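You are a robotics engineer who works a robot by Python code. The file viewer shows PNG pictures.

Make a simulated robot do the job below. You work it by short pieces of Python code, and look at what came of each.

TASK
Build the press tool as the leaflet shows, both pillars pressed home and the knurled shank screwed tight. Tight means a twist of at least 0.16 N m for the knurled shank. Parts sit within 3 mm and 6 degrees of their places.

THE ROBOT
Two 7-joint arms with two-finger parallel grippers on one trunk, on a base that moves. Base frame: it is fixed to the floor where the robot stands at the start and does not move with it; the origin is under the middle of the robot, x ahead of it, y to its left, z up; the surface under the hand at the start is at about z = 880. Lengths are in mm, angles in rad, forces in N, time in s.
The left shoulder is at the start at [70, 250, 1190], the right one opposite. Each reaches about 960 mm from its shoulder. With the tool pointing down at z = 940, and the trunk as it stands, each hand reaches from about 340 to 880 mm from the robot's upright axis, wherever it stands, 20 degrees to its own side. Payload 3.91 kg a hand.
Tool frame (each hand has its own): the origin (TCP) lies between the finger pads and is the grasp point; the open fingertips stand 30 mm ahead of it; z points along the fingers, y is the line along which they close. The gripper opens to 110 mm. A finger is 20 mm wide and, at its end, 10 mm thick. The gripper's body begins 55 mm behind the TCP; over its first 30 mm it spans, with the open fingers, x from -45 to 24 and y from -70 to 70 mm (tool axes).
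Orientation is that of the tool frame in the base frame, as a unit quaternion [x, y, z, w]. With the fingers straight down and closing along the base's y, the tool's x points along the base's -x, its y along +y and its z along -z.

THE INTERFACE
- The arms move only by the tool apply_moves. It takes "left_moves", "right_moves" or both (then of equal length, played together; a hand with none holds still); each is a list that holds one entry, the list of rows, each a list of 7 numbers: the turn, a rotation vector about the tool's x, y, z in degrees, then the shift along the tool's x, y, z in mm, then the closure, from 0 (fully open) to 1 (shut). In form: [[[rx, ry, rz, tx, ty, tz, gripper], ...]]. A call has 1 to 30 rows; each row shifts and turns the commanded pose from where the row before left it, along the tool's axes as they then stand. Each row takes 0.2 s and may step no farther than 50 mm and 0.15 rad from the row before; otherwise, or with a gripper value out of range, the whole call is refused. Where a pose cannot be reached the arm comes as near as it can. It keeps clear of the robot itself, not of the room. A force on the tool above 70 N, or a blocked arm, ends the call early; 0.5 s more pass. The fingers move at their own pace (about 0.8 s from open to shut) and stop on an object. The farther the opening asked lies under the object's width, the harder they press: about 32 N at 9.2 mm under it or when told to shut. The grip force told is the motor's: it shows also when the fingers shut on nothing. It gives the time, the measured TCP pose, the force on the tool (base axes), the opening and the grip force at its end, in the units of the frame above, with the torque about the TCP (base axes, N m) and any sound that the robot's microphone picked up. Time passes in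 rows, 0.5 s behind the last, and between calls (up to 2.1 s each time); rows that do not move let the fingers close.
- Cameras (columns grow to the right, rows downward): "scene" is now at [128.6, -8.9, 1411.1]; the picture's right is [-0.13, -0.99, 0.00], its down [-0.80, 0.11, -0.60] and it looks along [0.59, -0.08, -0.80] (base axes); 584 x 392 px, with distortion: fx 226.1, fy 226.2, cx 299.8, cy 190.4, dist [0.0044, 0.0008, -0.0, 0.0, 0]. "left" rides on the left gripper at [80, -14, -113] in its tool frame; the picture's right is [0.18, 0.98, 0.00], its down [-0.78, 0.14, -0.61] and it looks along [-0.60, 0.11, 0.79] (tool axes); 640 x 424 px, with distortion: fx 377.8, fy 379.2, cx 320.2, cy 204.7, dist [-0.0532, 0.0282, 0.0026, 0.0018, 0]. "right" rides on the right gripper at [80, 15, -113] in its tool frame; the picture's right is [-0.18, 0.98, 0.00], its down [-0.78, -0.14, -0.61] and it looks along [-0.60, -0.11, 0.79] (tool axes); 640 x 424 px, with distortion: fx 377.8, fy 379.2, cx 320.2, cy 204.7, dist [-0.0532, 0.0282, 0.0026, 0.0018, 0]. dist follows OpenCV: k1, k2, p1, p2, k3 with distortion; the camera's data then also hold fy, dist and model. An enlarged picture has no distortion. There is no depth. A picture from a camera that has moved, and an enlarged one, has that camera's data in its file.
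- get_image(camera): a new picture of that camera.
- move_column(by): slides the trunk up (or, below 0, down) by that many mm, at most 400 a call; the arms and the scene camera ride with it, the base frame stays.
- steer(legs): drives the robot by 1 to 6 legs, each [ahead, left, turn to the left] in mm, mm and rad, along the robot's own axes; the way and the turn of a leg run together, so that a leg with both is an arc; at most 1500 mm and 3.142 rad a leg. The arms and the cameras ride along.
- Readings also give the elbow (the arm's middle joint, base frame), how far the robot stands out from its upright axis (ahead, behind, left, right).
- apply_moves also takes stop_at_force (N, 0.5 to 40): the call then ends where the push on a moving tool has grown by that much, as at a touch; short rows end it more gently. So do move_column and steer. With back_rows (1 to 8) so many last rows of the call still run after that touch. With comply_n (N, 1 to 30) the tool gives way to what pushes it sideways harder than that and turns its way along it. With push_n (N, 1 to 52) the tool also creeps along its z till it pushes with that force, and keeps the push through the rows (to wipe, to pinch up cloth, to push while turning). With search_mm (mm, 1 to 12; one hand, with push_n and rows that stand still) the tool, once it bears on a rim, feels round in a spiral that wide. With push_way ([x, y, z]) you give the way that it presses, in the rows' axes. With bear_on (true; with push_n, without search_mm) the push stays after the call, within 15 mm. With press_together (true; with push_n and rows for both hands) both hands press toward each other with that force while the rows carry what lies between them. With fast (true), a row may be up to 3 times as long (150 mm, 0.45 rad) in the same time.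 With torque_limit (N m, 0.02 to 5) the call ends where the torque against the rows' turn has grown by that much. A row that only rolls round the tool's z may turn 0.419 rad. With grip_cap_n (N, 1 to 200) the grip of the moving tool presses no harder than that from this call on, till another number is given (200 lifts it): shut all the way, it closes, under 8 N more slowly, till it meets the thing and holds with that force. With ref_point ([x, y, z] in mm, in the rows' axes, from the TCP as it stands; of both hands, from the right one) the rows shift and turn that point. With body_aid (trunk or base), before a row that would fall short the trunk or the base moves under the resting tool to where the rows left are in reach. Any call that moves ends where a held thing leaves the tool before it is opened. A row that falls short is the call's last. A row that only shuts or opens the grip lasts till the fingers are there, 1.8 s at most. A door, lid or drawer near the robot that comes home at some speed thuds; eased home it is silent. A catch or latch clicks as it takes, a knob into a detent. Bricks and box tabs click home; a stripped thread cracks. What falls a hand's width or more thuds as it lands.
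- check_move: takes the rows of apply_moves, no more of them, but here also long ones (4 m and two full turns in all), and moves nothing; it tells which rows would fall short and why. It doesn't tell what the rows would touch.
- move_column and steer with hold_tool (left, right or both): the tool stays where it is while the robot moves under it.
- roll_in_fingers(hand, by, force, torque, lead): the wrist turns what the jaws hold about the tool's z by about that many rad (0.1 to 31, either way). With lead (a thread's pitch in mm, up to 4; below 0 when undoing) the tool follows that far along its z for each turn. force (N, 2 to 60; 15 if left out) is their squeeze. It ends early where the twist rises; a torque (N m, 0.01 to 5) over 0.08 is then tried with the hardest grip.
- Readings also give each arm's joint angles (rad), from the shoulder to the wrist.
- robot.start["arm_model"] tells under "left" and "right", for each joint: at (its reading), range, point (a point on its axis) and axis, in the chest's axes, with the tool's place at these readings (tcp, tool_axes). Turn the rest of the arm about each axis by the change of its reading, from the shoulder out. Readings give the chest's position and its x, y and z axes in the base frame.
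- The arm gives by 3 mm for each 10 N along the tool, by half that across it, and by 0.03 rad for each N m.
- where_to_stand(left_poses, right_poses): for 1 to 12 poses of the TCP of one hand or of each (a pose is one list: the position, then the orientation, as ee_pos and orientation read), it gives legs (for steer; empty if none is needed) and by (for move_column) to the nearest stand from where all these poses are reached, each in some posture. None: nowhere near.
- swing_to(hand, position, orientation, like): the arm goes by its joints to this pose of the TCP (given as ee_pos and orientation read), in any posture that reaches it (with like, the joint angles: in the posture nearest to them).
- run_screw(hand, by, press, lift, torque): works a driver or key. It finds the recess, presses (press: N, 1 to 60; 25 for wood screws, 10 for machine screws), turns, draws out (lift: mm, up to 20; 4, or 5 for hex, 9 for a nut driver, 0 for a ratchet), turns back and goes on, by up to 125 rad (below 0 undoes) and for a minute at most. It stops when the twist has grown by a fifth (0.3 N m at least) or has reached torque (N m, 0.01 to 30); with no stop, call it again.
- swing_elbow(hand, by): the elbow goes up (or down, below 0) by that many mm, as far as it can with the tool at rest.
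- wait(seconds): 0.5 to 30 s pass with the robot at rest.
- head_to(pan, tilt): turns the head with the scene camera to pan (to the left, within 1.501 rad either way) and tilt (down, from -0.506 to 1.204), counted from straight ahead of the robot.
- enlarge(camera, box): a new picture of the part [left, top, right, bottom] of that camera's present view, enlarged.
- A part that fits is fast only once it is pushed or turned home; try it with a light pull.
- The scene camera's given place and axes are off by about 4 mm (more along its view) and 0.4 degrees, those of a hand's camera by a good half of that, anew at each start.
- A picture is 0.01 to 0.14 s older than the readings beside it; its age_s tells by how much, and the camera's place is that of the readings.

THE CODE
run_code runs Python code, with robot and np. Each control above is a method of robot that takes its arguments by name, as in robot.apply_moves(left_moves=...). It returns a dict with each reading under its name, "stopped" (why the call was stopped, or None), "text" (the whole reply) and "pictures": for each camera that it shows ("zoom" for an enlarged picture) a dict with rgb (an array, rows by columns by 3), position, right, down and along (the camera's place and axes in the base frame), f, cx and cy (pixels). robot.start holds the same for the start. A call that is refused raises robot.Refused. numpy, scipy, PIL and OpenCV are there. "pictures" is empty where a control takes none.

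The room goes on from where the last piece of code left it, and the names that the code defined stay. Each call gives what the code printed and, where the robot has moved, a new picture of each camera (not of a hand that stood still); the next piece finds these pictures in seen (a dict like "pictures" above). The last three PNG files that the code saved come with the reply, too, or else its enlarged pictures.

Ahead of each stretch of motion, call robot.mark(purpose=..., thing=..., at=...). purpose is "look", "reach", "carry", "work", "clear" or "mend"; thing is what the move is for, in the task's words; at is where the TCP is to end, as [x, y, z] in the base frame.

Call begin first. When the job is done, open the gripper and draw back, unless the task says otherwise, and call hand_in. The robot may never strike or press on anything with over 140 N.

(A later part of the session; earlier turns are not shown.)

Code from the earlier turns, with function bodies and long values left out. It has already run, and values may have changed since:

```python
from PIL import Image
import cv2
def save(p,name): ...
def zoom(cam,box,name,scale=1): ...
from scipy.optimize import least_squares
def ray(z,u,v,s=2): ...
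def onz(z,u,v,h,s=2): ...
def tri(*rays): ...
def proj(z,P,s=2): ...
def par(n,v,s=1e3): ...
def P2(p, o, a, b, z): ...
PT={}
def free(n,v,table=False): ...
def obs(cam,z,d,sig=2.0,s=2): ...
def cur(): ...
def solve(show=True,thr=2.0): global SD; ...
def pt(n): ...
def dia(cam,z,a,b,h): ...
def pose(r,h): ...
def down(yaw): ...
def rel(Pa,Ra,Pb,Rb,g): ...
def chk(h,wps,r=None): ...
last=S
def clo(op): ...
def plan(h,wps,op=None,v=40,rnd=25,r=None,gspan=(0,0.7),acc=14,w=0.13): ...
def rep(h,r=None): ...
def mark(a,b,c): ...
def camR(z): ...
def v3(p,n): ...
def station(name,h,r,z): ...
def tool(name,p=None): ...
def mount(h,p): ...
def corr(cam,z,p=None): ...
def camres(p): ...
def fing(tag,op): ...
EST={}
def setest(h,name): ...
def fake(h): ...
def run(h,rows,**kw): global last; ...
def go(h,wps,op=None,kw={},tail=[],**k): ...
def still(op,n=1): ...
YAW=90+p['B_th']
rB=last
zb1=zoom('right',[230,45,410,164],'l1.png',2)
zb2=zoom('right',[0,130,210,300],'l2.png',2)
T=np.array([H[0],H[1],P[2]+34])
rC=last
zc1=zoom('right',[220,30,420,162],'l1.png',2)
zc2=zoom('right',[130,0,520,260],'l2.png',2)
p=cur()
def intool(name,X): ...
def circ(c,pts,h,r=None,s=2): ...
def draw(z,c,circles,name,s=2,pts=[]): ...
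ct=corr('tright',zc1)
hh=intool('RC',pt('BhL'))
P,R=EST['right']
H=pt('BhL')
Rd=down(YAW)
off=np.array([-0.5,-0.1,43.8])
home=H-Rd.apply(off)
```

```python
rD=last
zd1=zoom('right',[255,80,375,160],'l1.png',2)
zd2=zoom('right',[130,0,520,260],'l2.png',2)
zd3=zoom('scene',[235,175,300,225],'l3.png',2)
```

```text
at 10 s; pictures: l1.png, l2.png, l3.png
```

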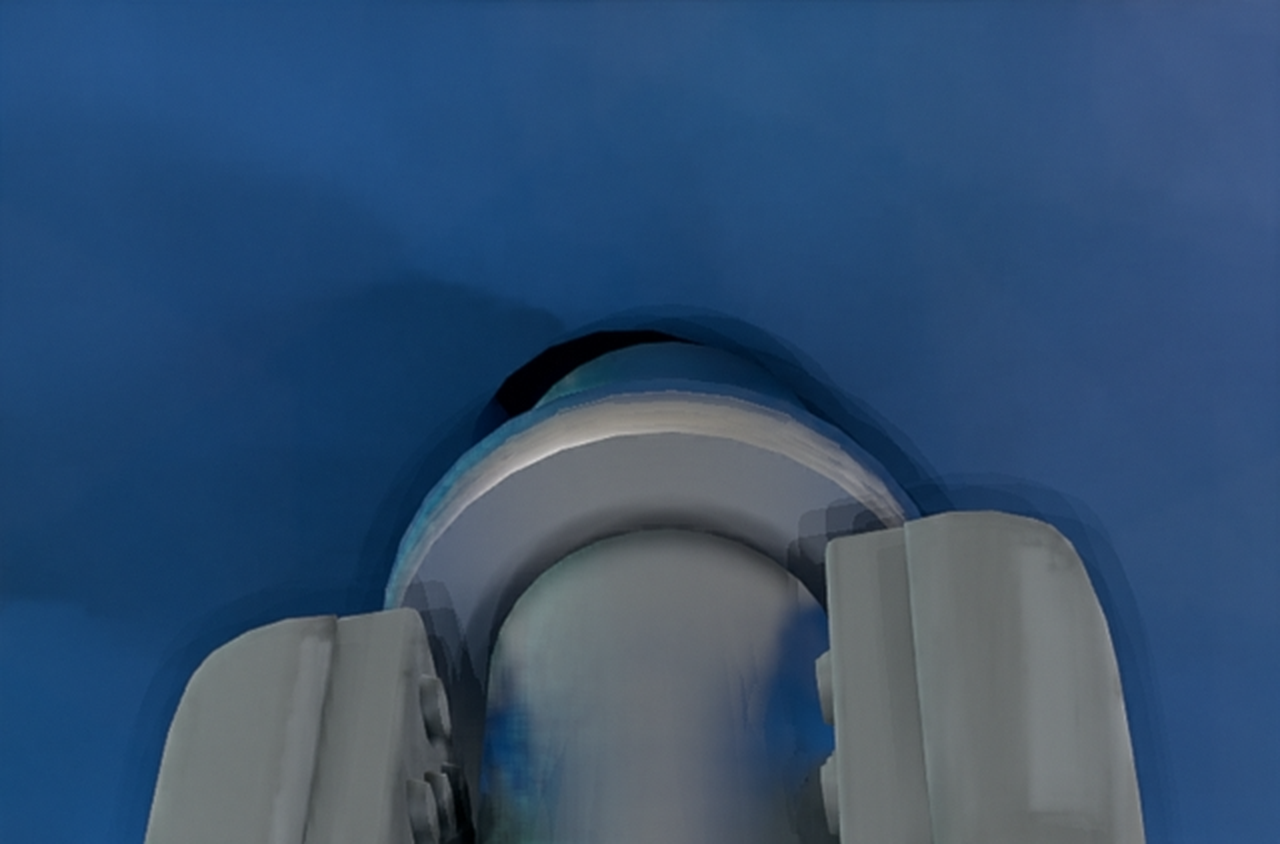

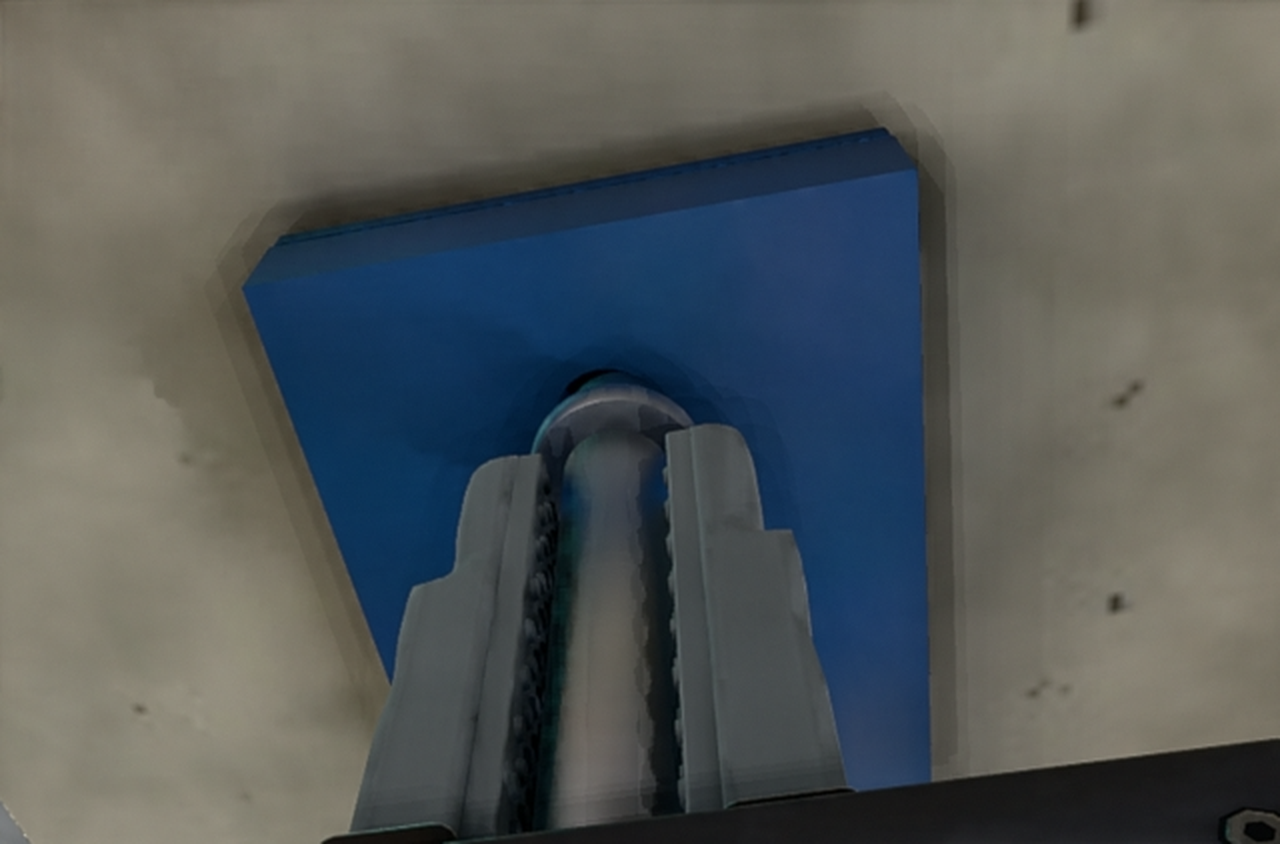

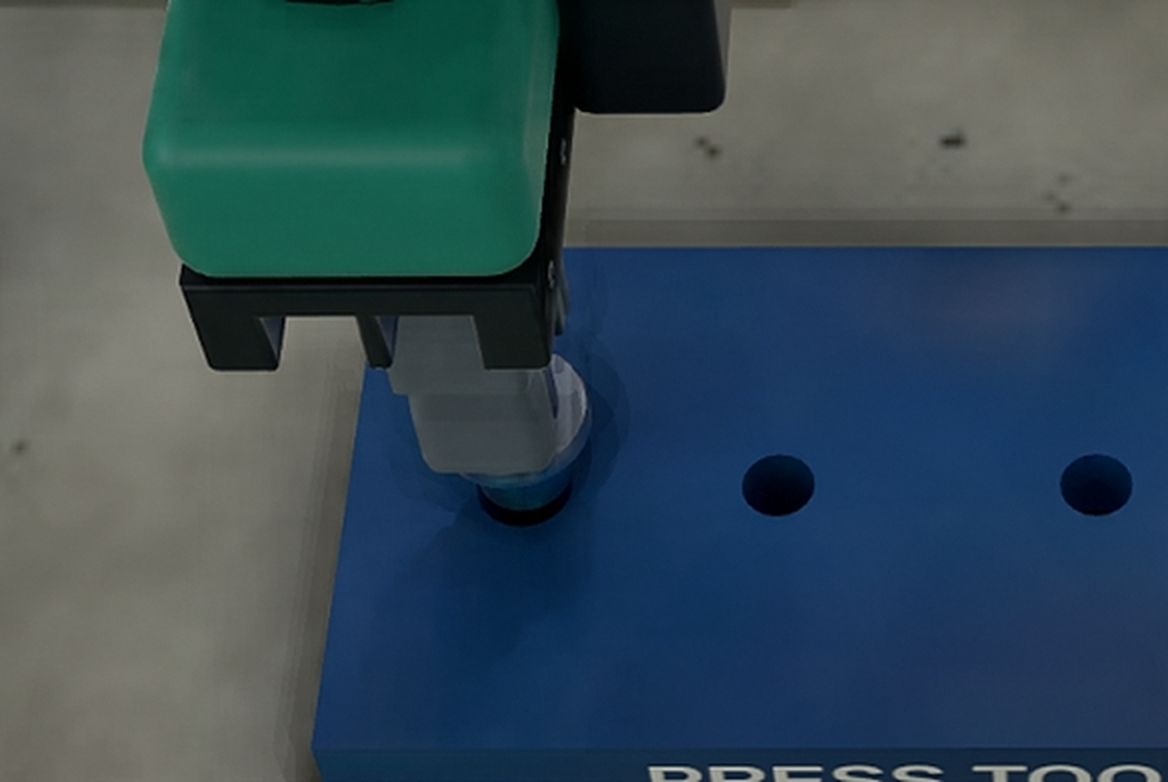

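```python
station('RD','right',rD,zd1)
obs('RD',zd2,dict(BFL=(242,288),BBL=(917,169),spC=(1116,602),spA=(1080,15)),2)
solve(False);p=cur()
hh=intool('RD',pt('BhL'));print('hole in tool',hh,tool('RD')[0])
ct=corr('tright',zd1)
print(circ(ct,[(497,394),(553,346),(628,329),(690,343)],hh[2],8.2))
for h in (58,59,60):print(h,circ(ct,[(537,402),(575,368),(630,346),(675,341),(730,352),(790,390)],h))
```

```text
rms 0.38576918511563973
hole in tool [-0.86 -2.02 60.29] [457.87  44.48 963.63]
(array([-1.18, -1.98]), np.float64(0.1))
58 (array([-0.79, -0.  ,  7.96]), np.float64(0.03))
59 (array([-1.28, -0.1 ,  8.01]), np.float64(0.03))
60 (array([-1.76, -0.19,  8.05]), np.float64(0.03))
at 10 s; pictures: none, as the robot has not moved
```

```python
setest('right','RD')
run('right',[[0,0,0,-0.1,-2.0,0,1]])
run('right',still(0,3),push_n=45,search_mm=3)
print(last['text'].split('right_ee_pos')[1])
```

```text
t=10.7 right P=[455.2  43.7 963.1] yaw=82.87 tilt=[0.25 0.07] F=[0.4, -0.1, -1.2] T=[0.03, -0.02, 0.02] op=15.5 grip=31.8 stopped=None
    right joints allow a turn about the tool's z of : [2.793, -3.142]
   reading - planned [-0.67 -0.93 -0.52]
t=15.4 right P=[456.7  43.9 939.9] yaw=82.71 tilt=[-0.02 -0.32] F=[-2.3, -0.4, -0.9] T=[-0.05, 0.07, 0.02] op=15.5 grip=31.8 stopped=stopped in row 3 (right hand): it sank and bears again, or is held from two sides; the commanded pose is now the measured one
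    left_mean force : [-0.13, 0.02, -0.03]
    right_mean force : [0.18, -0.89, 15.25]
    right joints allow a turn about the tool's z of : [2.793, -3.142]
    the right tool went since the first touch : [0.3, -0.1, -8.8]
    heard : snap
    stopped in row 3 (right hand) : it sank and bears again, or is held from two sides; the commanded pose is now the measured one
   reading - planned [  0.83  -0.73 -23.72]
: [456.7, 43.9, 939.9]
right_orientation: [0.751, 0.661, -0.002, 0.002]
right_ft_force: [-2.3, -0.4, -0.9]
right_mean force: [0.18, -0.89, 15.25]
right_torque: [-0.05, 0.07, 0.02]
right_opening: 15.5
right_finger_force: 31.8
right_joint angles: [1.648, 0.218, -1.799, 1.883, -1.567, 1.349, 0.213]
right_elbow: [464.9, -318.3, 1213.1]
right joints allow a turn about the tool's z of: [2.793, -3.142]
the right tool went since the first touch: [0.3, -0.1, -8.8]
trunk travel left (down, up): [-624.0, 316.0]
robot x, y, heading: [0.2, -4.2, 0.002]
stands out: [525.0, 290.0, 637.0, 382.0]
chest position: [3.7, 1.1, 1188.3]
chest axes: [[1.0, 0.0, -0.0032], [0.0, 1.0, -0.0012], [0.0032, 0.0012, 1.0]]
head pan, tilt: [-0.133, 0.93]
heard: snap
stopped in row 3 (right hand): it sank and bears again, or is held from two sides; the commanded pose is now the measured one
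at 15 s; pictures: scene, right
```

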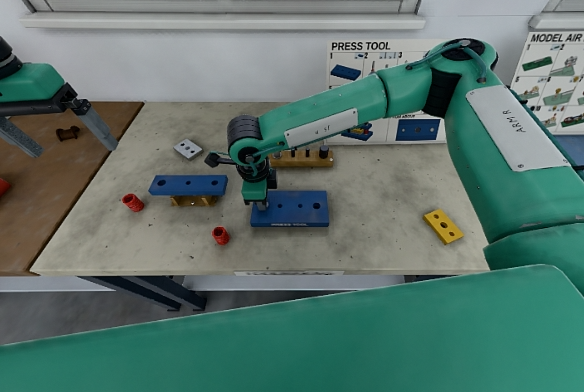

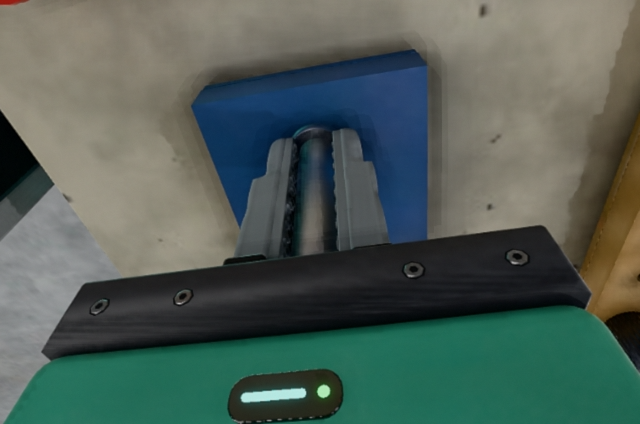

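```python
rE=last
ze1=zoom('right',[255,90,375,170],'l1.png',2)
ze2=zoom('right',[130,0,520,260],'l2.png',2)
ze3=zoom('scene',[235,175,300,225],'l3.png',2)
```

```text
at 15 s; pictures: l1.png, l2.png, l3.png
```

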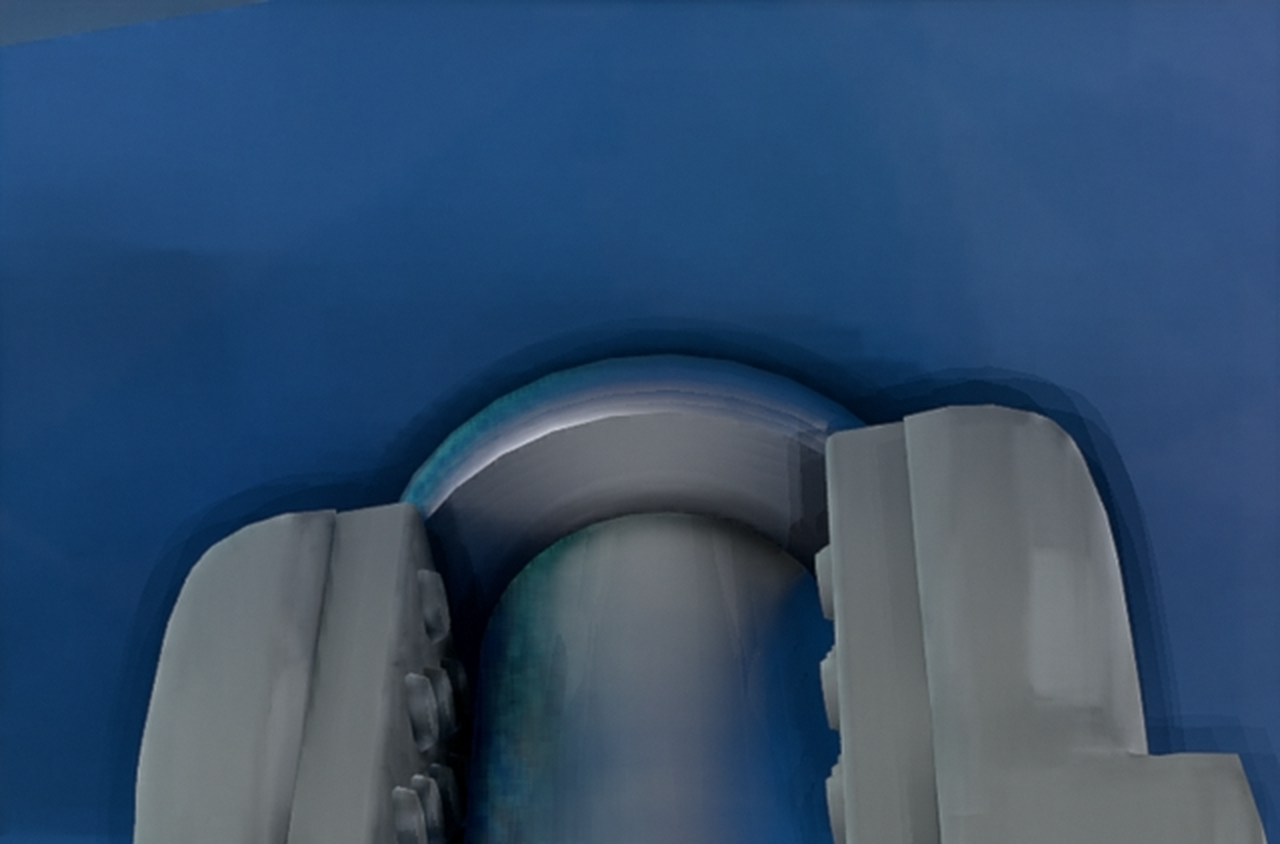

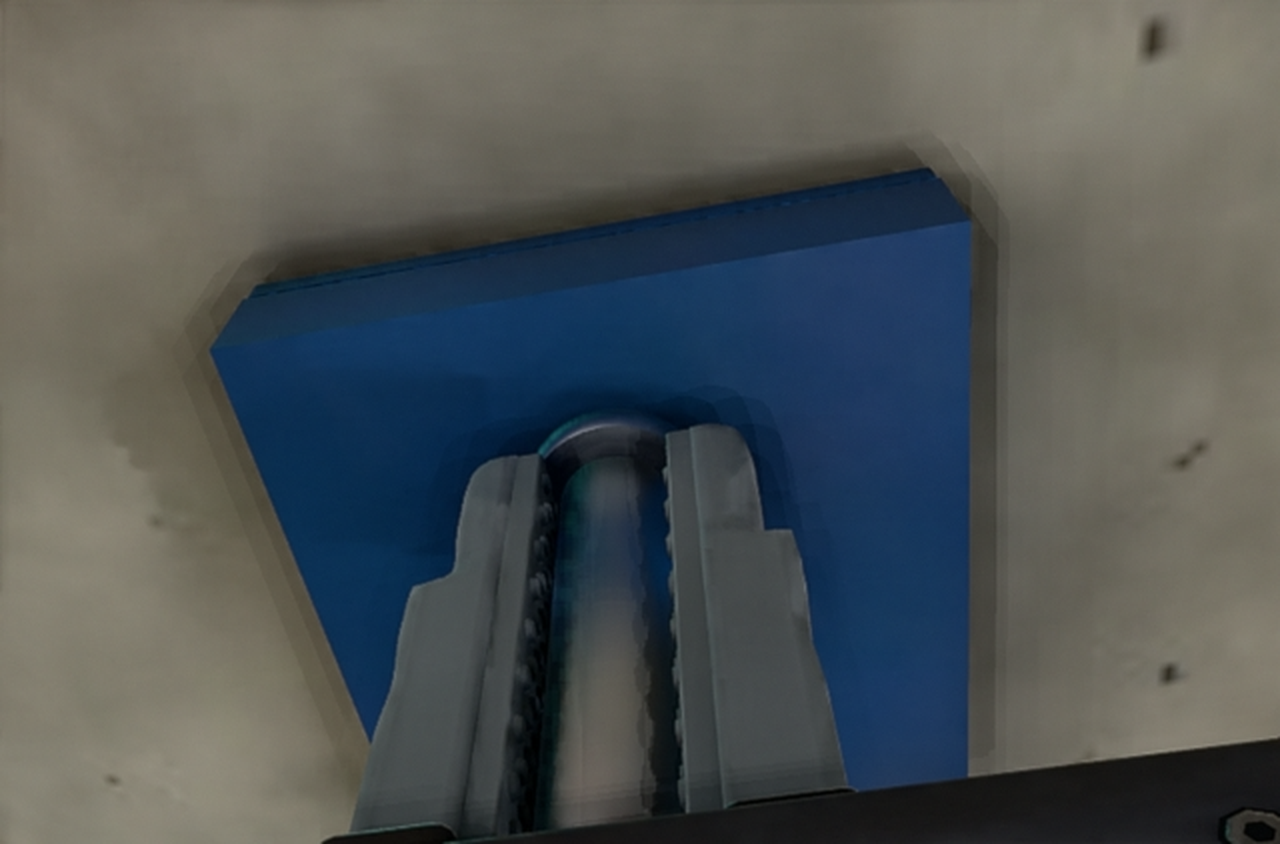

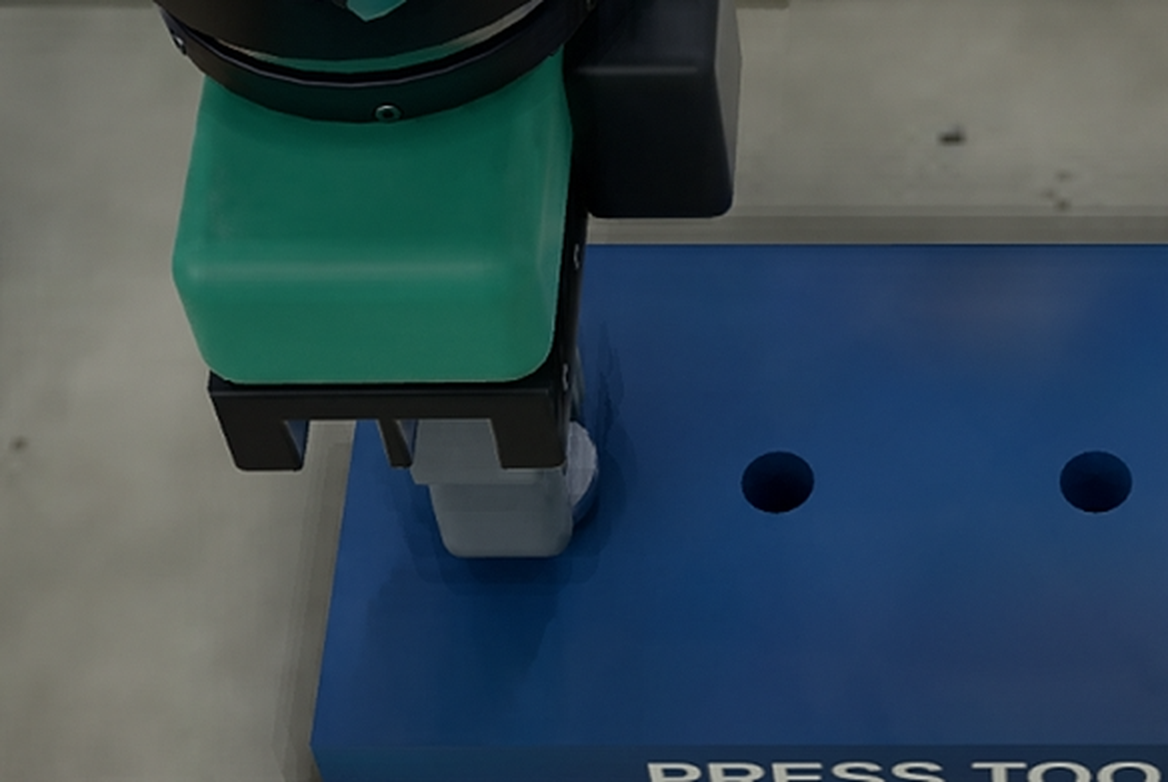

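```python
station('RE','right',rE,ze1)
obs('RE',ze2,dict(BFL=(210,349),BBL=(971,220),spC=(1169,673),spA=(1154,40)),2)
solve(False);p=cur()
hh=intool('RE',pt('BhL'));print('hole in tool',hh,tool('RE')[0])
ct=corr('tright',ze1)
for h in (30,31,32,hh[2]):
    print(round(h,1),'top edge',circ(ct,[(428,516),(490,460),(570,423),(660,411),(750,424),(820,455)],h),'bottom edge',circ(ct,[(404,497),(450,432),(540,378),(665,353),(780,373),(860,423)],h))
```

```text
rms 0.3821462528044224
hole in tool [-0.46  0.03 36.13] [456.1   44.65 939.57]
30 top edge (array([ 0.15, -0.08, 12.  ]), np.float64(0.01)) bottom edge (array([ 2.55,  0.49, 12.11]), np.float64(0.09))
31 top edge (array([-0.42, -0.2 , 12.08]), np.float64(0.01)) bottom edge (array([ 2.  ,  0.39, 12.19]), np.float64(0.09))
32 top edge (array([-1.  , -0.31, 12.16]), np.float64(0.01)) bottom edge (array([ 1.44,  0.28, 12.27]), np.float64(0.09))
36.1 top edge (array([-3.35, -0.77, 12.5 ]), np.float64(0.01)) bottom edge (array([-0.85, -0.17, 12.61]), np.float64(0.09))
at 15 s; pictures: none, as the robot has not moved
```

```python
P,R=tool('RE');EST['right']=((P+pose(last,'right')[0])/2,R)
P,R=EST['right'];YAW=90+p['B_th']
mark('clear','thin pillar',[P[0],P[1],1045])
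tk=pt('thick');G=np.array([tk[0],tk[1],941.5]);print(G)
run('right',still(40,1))
go('right',[([P[0],P[1],1062],YAW),([G[0],G[1],1062],YAW),([G[0],G[1],1030],YAW)],44,rnd=[30,30],v=42)
mark('reach','thick pillar',G)
rF=last
zf_1=zoom('right',[200,0,440,240],'l1.png',2)
zf_2=zoom('right',[0,0,250,260],'l2.png',2)
zf_3=zoom('scene',[235,160,335,235],'l3.png',2)
```

```text
[636.04  -5.6  941.5 ]
t=15.9 right P=[457.3  44.9 938.4] yaw=82.78 tilt=[-0.11 -0.4 ] F=[-0.5, 0.1, -0.8] T=[-0.02, 0.01, 0.01] op=39.5 grip=0.0 stopped=None
    left_mean force : [0.25, 0.19, 0.24]
    right_mean force : [-1.38, -0.29, -0.2]
    right joints allow a turn about the tool's z of : [2.793, -3.142]
   reading - planned [ 0.9   0.63 -1.34]
t=18.5 right P=[ 638.5   -5.7 1027.7] yaw=82.30 tilt=[-0.26 -0.23] F=[-0.3, -0.4, 0.3] T=[-0.02, 0.03, 0.03] op=43.5 grip=0.1 stopped=None
    right joints allow a turn about the tool's z of : [3.316, -2.618]
   reading - planned [ 2.46 -0.1  -2.3 ]
at 18 s; pictures: scene, right, l1.png, l2.png, l3.png
```

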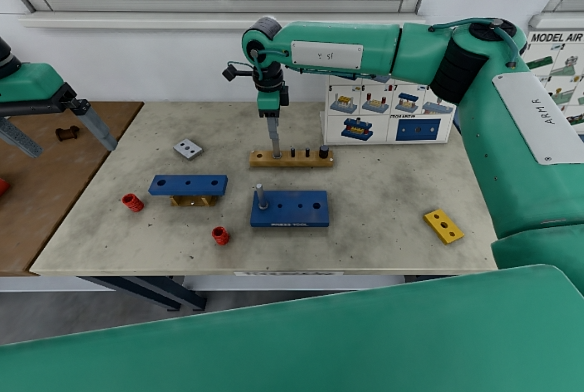

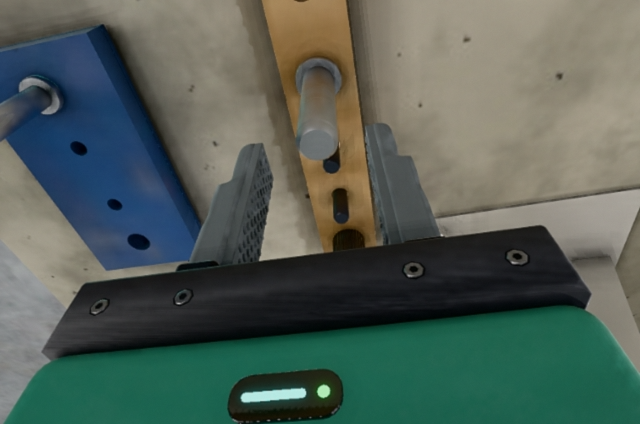

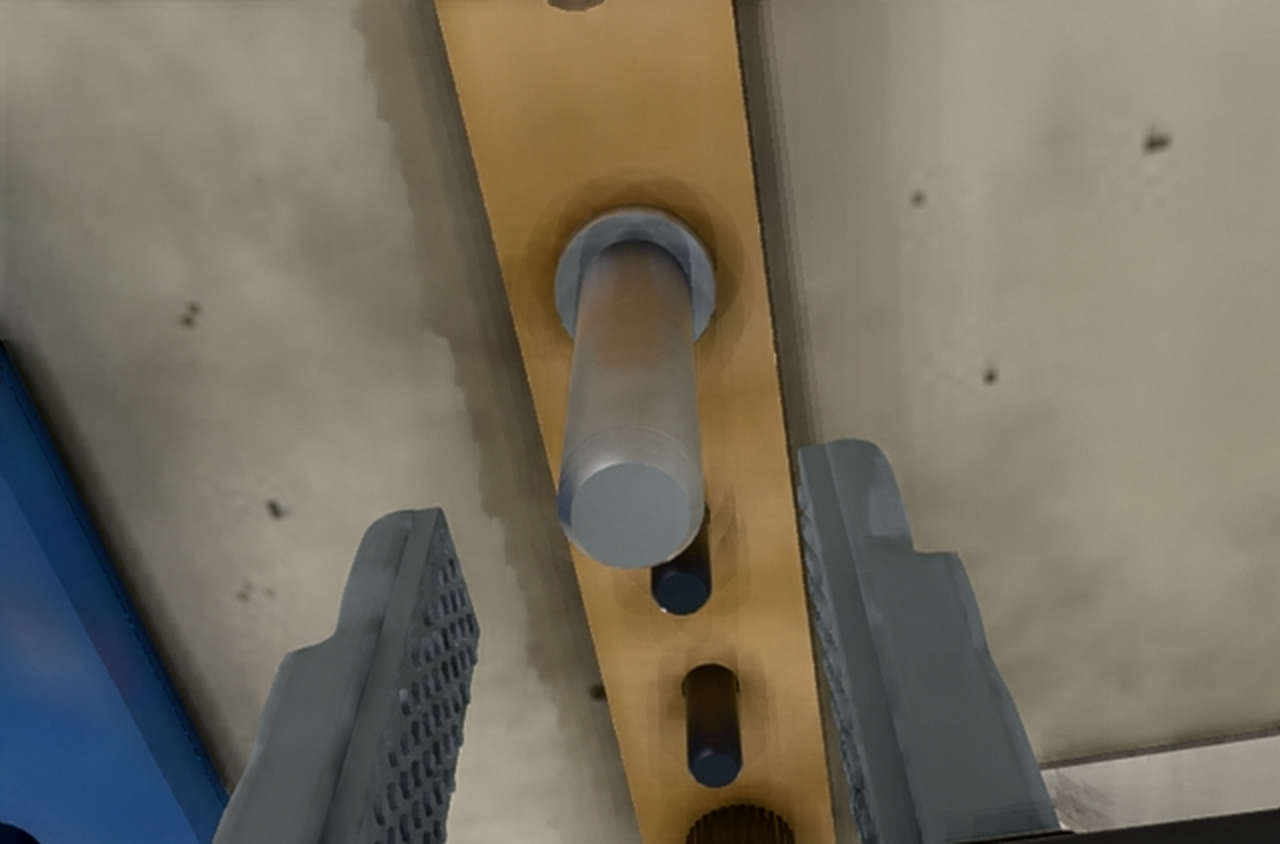

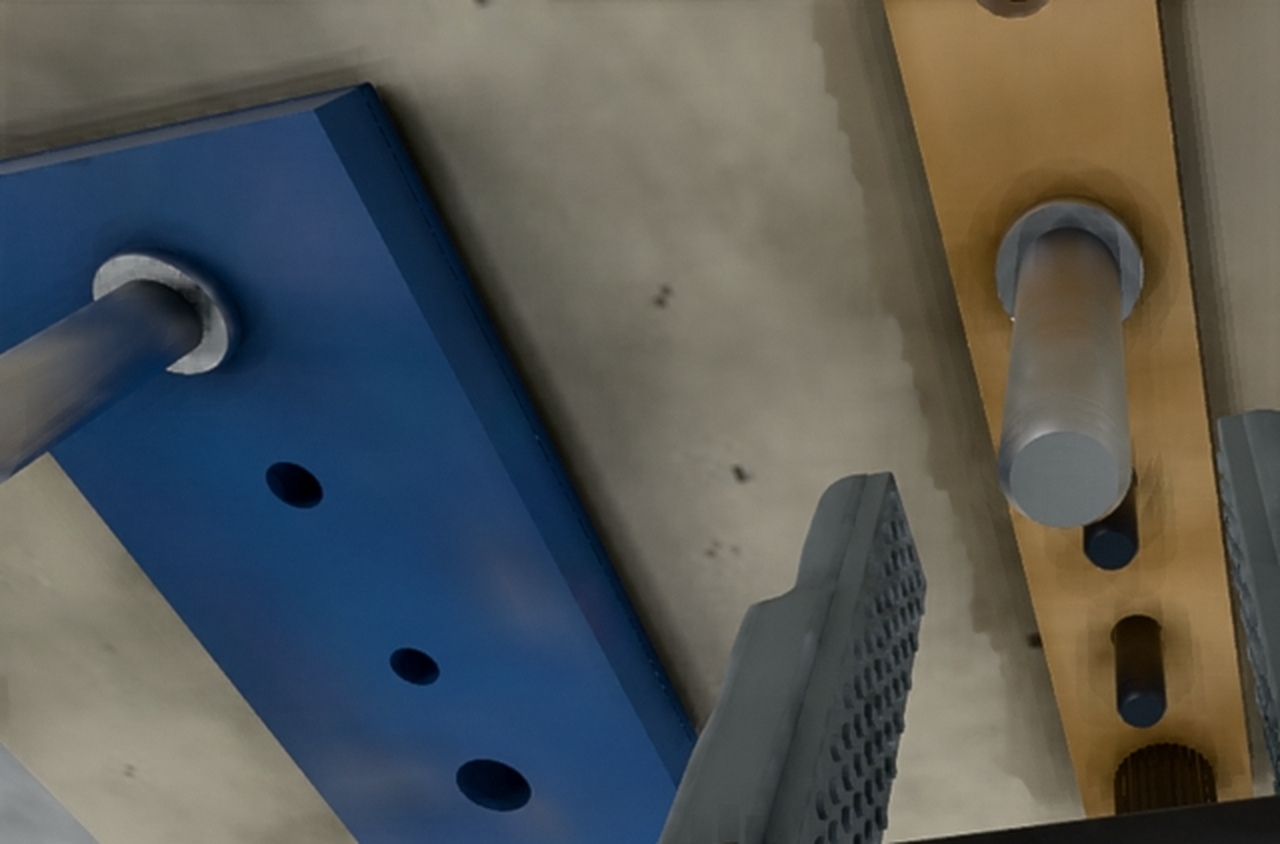

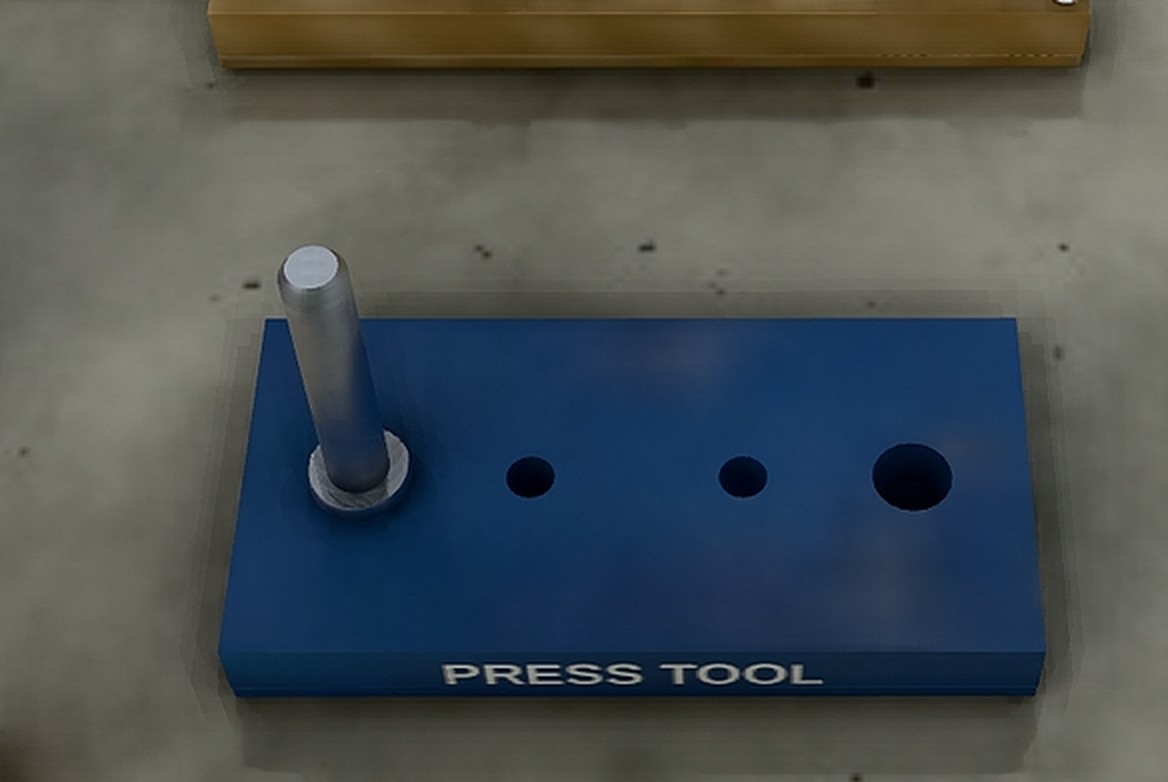

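```python
station('RF','right',rF,zf_1)
PT['thickC']=lambda p:P2(p,'R',p['R_thick'],0,p['R_z']+5)
PT['thinC']=lambda p:P2(p,'R',p['R_thin'],0,p['R_z']+5)
for n in('d1','d2'):
    par(n+'_b',0,0.5);PT[n]=lambda p,n=n:P2(p,'R',p['R_'+n],p[n+'_b'],p['Dz'])
obs('RF',zf_1,dict(thick=(631,516),d1=(681,593),d2=(715,768),spC=(275,510)),2);obs('RF',zf_1,dict(thickC=(635,290)),4)
obs('RF',zf_2,dict(BBL=(315,109),BdL=(294,485),BdR=(415,666),BhR=(493,785)),2)
solve(False);p=cur()
print(tool('RF')[0],EST['right'][0],intool('RF',pt('thick')),intool('RF',pt('thickC')),pt('thick'),pt('thickC'))
```

```text
rms 0.382309145528781
[ 636.37   -5.3  1029.29] [ 636.04   -5.6  1030.  ] [-0.14 -0.11 38.04] [  0.21   0.17 121.04] [636.11  -5.56 991.25] [636.14  -5.57 908.25]
at 18 s; pictures: none, as the robot has not moved
```

```python
EST['right']=((EST['right'][0]+tool('RF')[0])/2,EST['right'][1])
tk=pt('thickC');G=np.array([tk[0],tk[1],942.0])
go('right',[(G,YAW)],34,v=30,tail=still(0,1))
if abs(last['right_opening']-19.5)<1.5:
    H=pt('BhR');homeR=np.array([H[0],H[1],G[2]+H[2]-p['R_z']])
    mark('carry','thick pillar',homeR)
    go('right',[(G+[0,0,68],YAW),(homeR+[0,0,56],YAW),(homeR+[0,0,26],YAW)],rnd=[22,22],v=36,tail=still(0,1))
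```

```text
t=20.3 right P=[636.8  -6.5 940.3] yaw=82.13 tilt=[ 0.15 -0.17] F=[0.1, -0.4, 0.3] T=[0.01, 0.01, 0.0] op=20.0 grip=32.6 stopped=None
    right joints allow a turn about the tool's z of : [3.316, -2.618]
   reading - planned [ 0.66 -0.93 -1.7 ]
t=23.0 right P=[438.  -95.7 968.4] yaw=82.30 tilt=[-0.09 -0.08] F=[0.6, -1.0, -3.0] T=[0.01, 0.01, 0.0] op=20.0 grip=31.9 stopped=None
    right joints allow a turn about the tool's z of : [2.793, -2.967]
   reading - planned [ 0.66 -0.85  0.36]
at 23 s; pictures: scene, right
```

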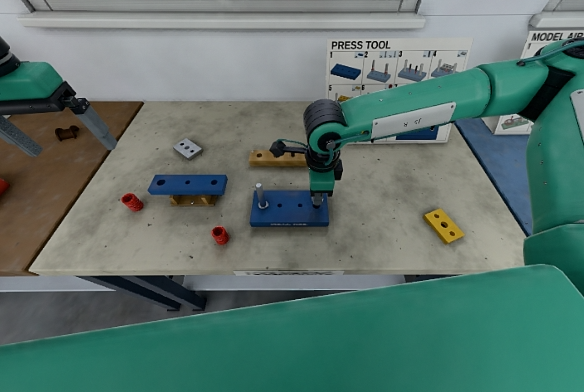

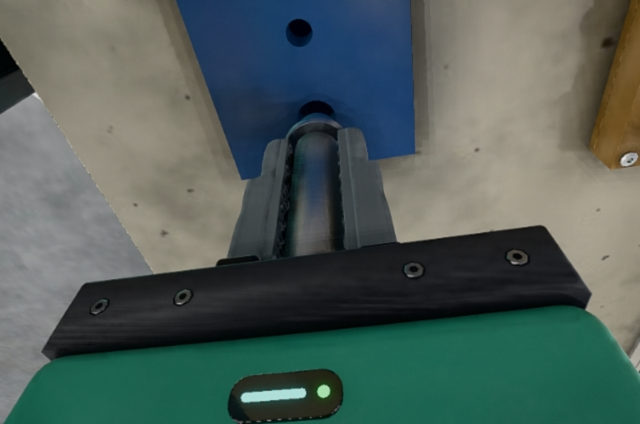

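```python
rG=last
zg1=zoom('right',[255,75,375,155],'l1.png',2)
zg2=zoom('right',[130,0,520,260],'l2.png',2)
```

```text
at 23 s; pictures: l1.png, l2.png
```

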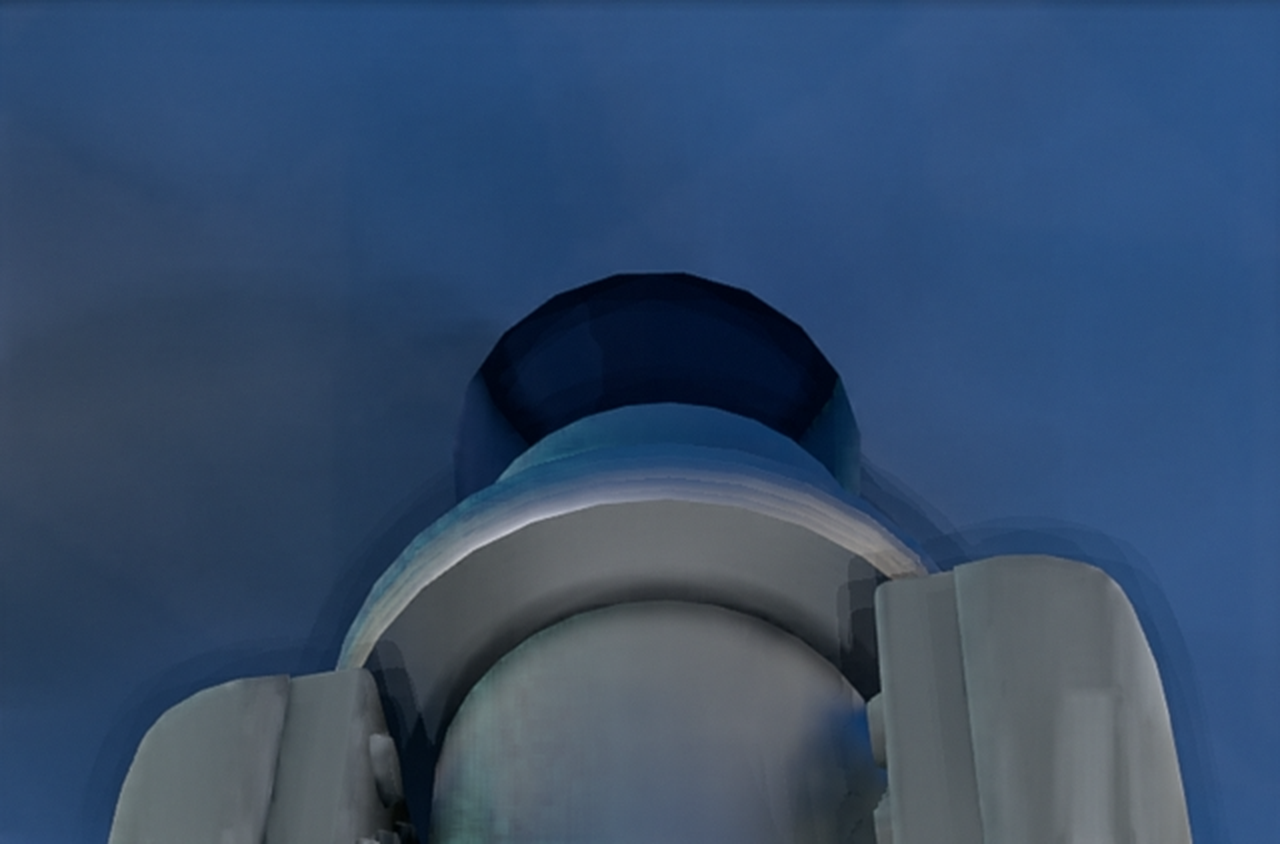

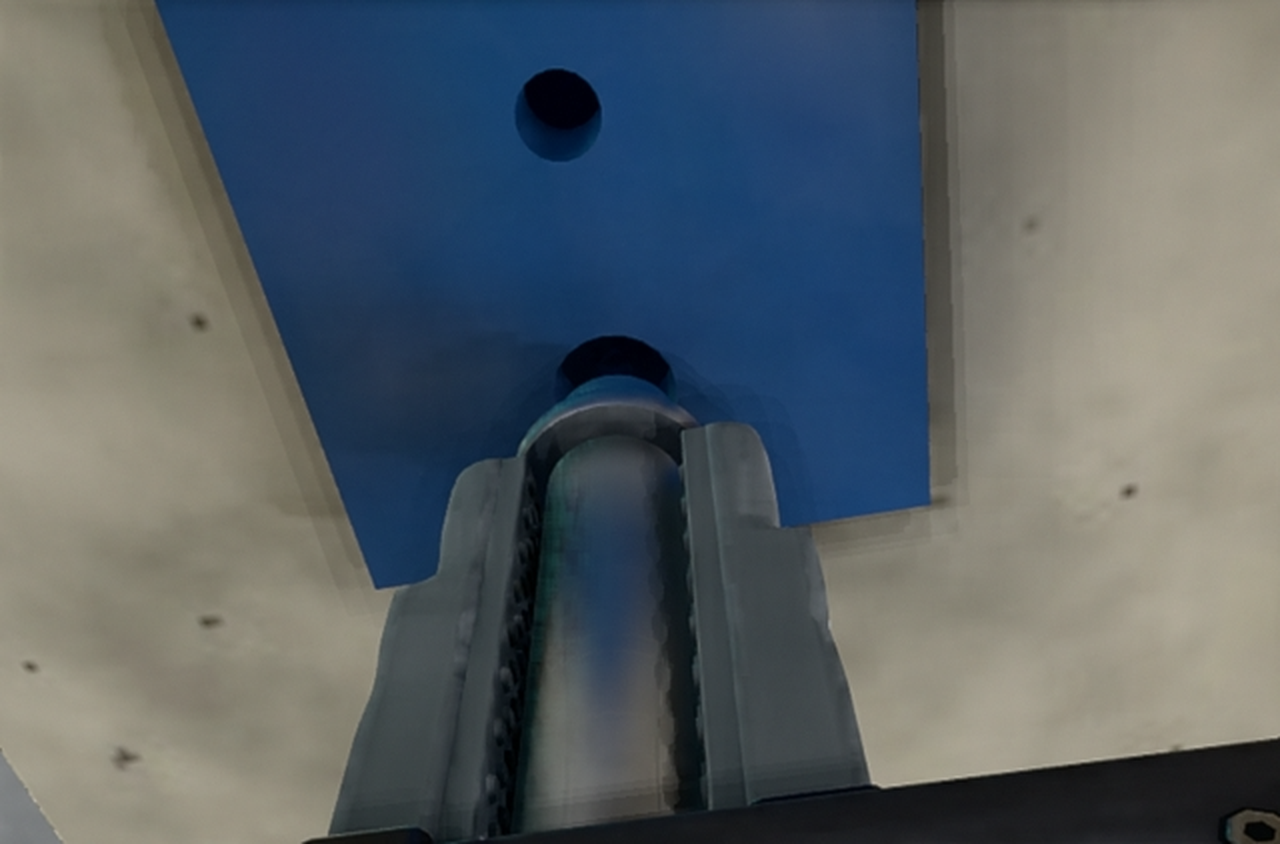

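```python
station('RG','right',rG,zg1)
obs('RG',zg2,dict(BFR=(376,589),BBR=(930,505),BdR=(558,115)),2)
solve(False);p=cur()
hh=intool('RG',pt('BhR'));print('hole in tool',hh,tool('RG')[0],EST['right'][0])
ct=corr('tright',zg1)
print('hole',circ(ct,[(455,460),(478,374),(553,297),(652,272),(748,292),(838,376),(861,460)],hh[2]))
for h in (51,52,53):print(h,'spigot',circ(ct,[(498,479),(550,433),(620,408),(675,402),(750,417),(815,458)],h))
for h in (32,33,34):print(h,'shaft',circ(ct,[(440,750),(490,672),(570,618),(665,600),(760,616),(840,673)],h))
```

```text
rms 0.38258930490164134
hole in tool [ 0.51 -0.49 64.77] [437.87 -95.35 968.17] [437.34 -94.85 968.04]
hole (array([ 0.42, -0.4 , 10.07]), np.float64(0.06))
51 spigot (array([0.02, 0.07, 9.89]), np.float64(0.06))
52 spigot (array([-0.48, -0.02,  9.95]), np.float64(0.06))
53 spigot (array([-0.98, -0.12, 10.01]), np.float64(0.06))
32 shaft (array([-0.3 ,  0.02,  9.99]), np.float64(0.1))
33 shaft (array([-0.86, -0.09, 10.06]), np.float64(0.1))
34 shaft (array([-1.43, -0.2 , 10.12]), np.float64(0.1))
at 23 s; pictures: none, as the robot has not moved
```

```python
mark('work','thick pillar',homeR)
run('right',[[0,0,0,0.5,-0.1,4.5,1],[0,0,0,0.3,-0.05,3.5,1]])
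run('right',still(0,3),push_n=45,search_mm=3)
```

```text
t=23.6 right P=[438.6 -95.4 958.7] yaw=82.30 tilt=[-0.25 -0.06] F=[0.0, -0.3, -2.1] T=[0.01, -0.02, 0.01] op=20.0 grip=32.5 stopped=None
    right joints allow a turn about the tool's z of : [2.793, -2.967]
   reading - planned [ 1.3  -1.36 -1.34]
t=27.7 right P=[437.1 -95.4 939.6] yaw=82.46 tilt=[-0.08  0.09] F=[-3.4, 0.3, -2.0] T=[-0.01, -0.04, -0.05] op=20.0 grip=32.0 stopped=stopped in row 3 (right hand): it sank and bears again, or is held from two sides; the commanded pose is now the measured one
    left_mean force : [-0.12, 0.14, -0.1]
    right_mean force : [-0.57, -1.16, 9.49]
    right joints allow a turn about the tool's z of : [2.793, -2.967]
    the right tool went since the first touch : [-0.2, -0.2, -2.2]
    heard : snap
    stopped in row 3 (right hand) : it sank and bears again, or is held from two sides; the commanded pose is now the measured one
   reading - planned [ -0.2   -1.36 -20.44]
at 28 s; pictures: scene, right
```

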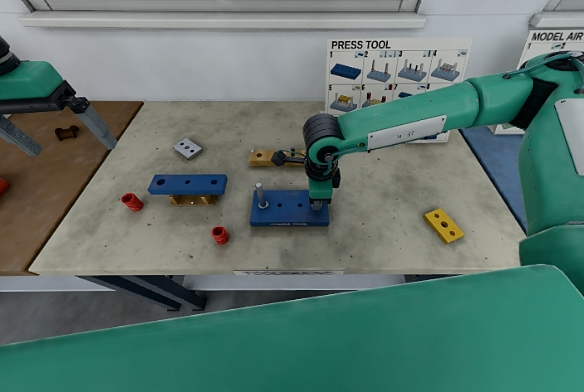

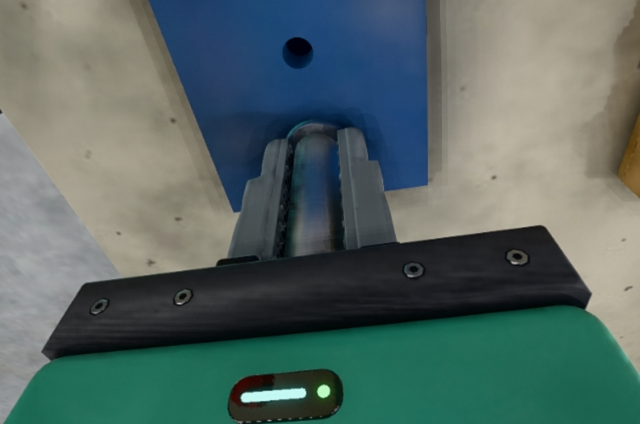

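```python
rH=last
zh1=zoom('right',[255,90,375,170],'l1.png',2)
zh2=zoom('right',[130,0,520,260],'l2.png',2)
```

```text
at 28 s; pictures: l1.png, l2.png
```

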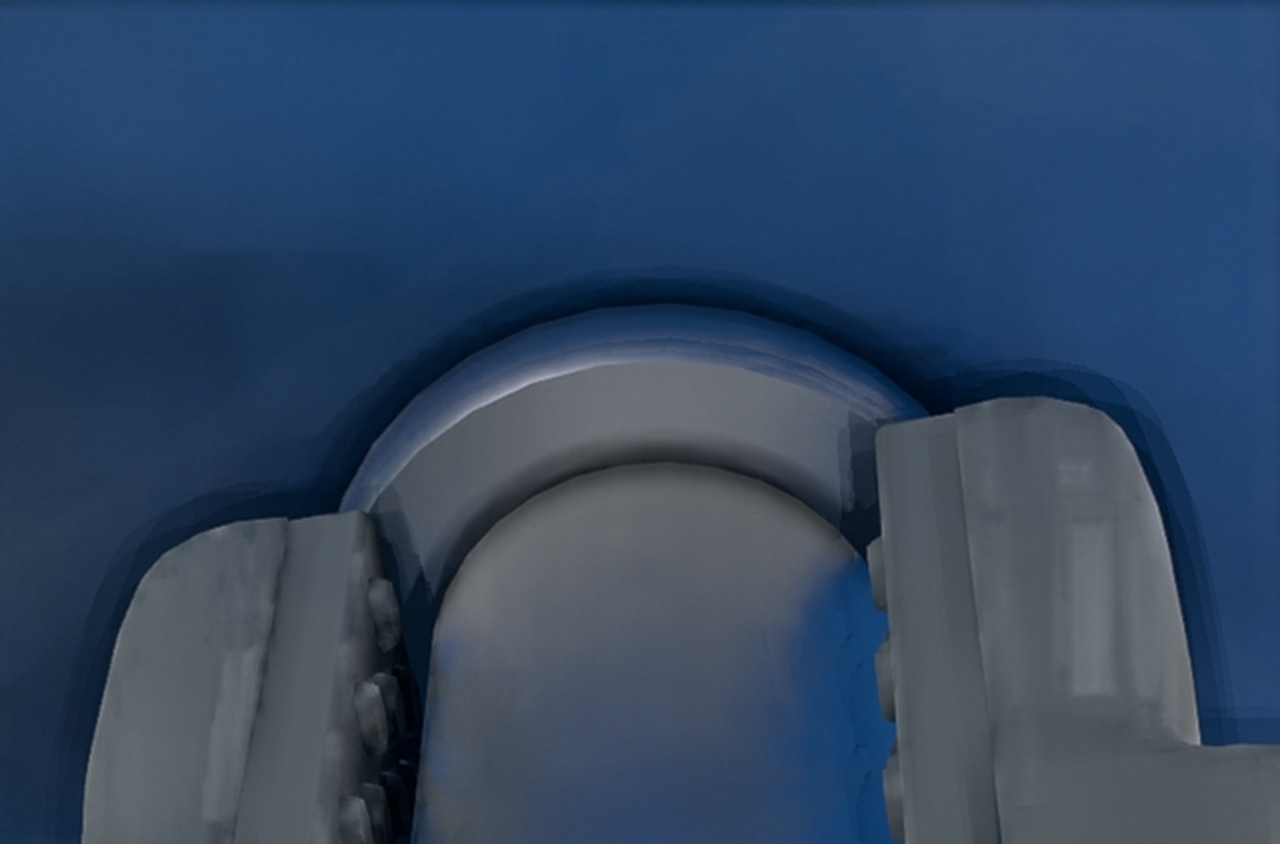

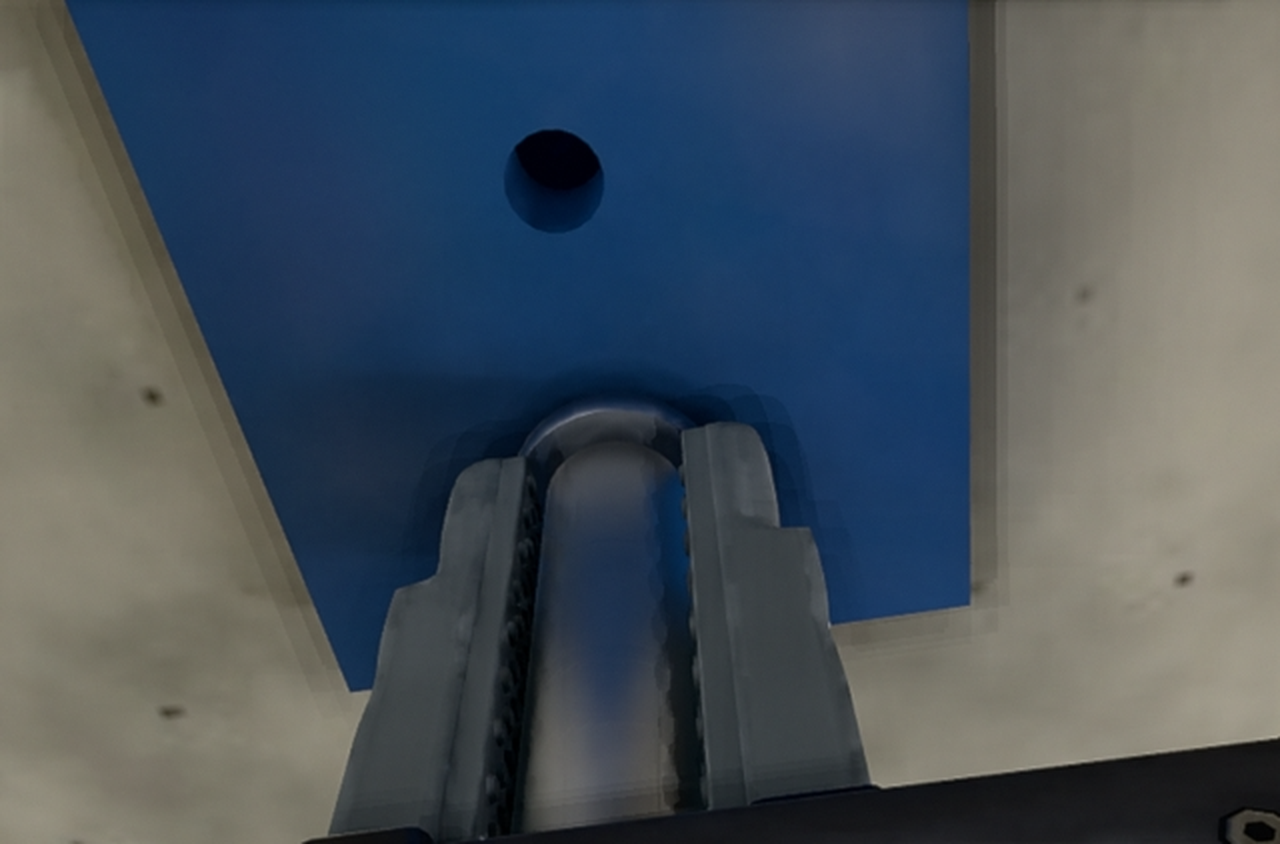

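```python
station('RH','right',rH,zh1)
obs('RH',zh2,dict(BFR=(350,692),BBR=(970,605),BdR=(554,181)),2)
solve(False);p=cur()
hh=intool('RH',pt('BhR'));ct=corr('tright',zh1)
print('hole in tool',hh,tool('RH')[0],'collar bottom edge',circ(ct,[(342,505),(395,422),(500,343),(665,303),(820,340),(925,410)],hh[2]))
P,R=tool('RH');EST['right']=((2*P+pose(last,'right')[0])/3,R);P,R=EST['right']
d=pt('d1');G=np.array([d[0],d[1],948.0]);print(d)
mark('clear','thick pillar',[P[0],P[1],1045])
run('right',still(42,1))
mark('reach','first dowel',G)
go('right',[([P[0],P[1],1062],YAW),([G[0],G[1],1040],YAW),(G,YAW)],30,rnd=[30,45],v=42,gspan=(0.35,0.7),tail=still(30,1)+still(0,1))
```

```text
rms 0.38012655160688624
hole in tool [-0.24  0.02 35.65] [437.29 -94.7  939.13] collar bottom edge (array([-0.88, -0.06, 15.01]), np.float64(0.1))
[629.3  -55.41 933.07]
t=28.9 right P=[438.4 -94.4 938.6] yaw=82.46 tilt=[-0.16  0.01] F=[-0.4, 0.3, -0.1] T=[-0.02, -0.01, 0.03] op=42.0 grip=0.0 stopped=None
    left_mean force : [-0.12, 0.1, 0.12]
    right_mean force : [-0.57, 0.23, -0.29]
    right joints allow a turn about the tool's z of : [2.793, -2.967]
   reading - planned [ 1.17  0.54 -0.69]
t=32.3 right P=[630.2 -54.2 947.2] yaw=82.46 tilt=[-0.17 -0.15] F=[0.7, 0.1, -0.3] T=[-0.01, 0.03, -0.05] op=10.3 grip=31.7 stopped=None
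    left_mean force : [0.12, 0.05, 0.29]
    right_mean force : [-0.25, -0.34, -0.1]
    right joints allow a turn about the tool's z of : [3.316, -2.618]
   reading - planned [ 0.9   1.21 -0.8 ]
at 32 s; pictures: scene, right
```

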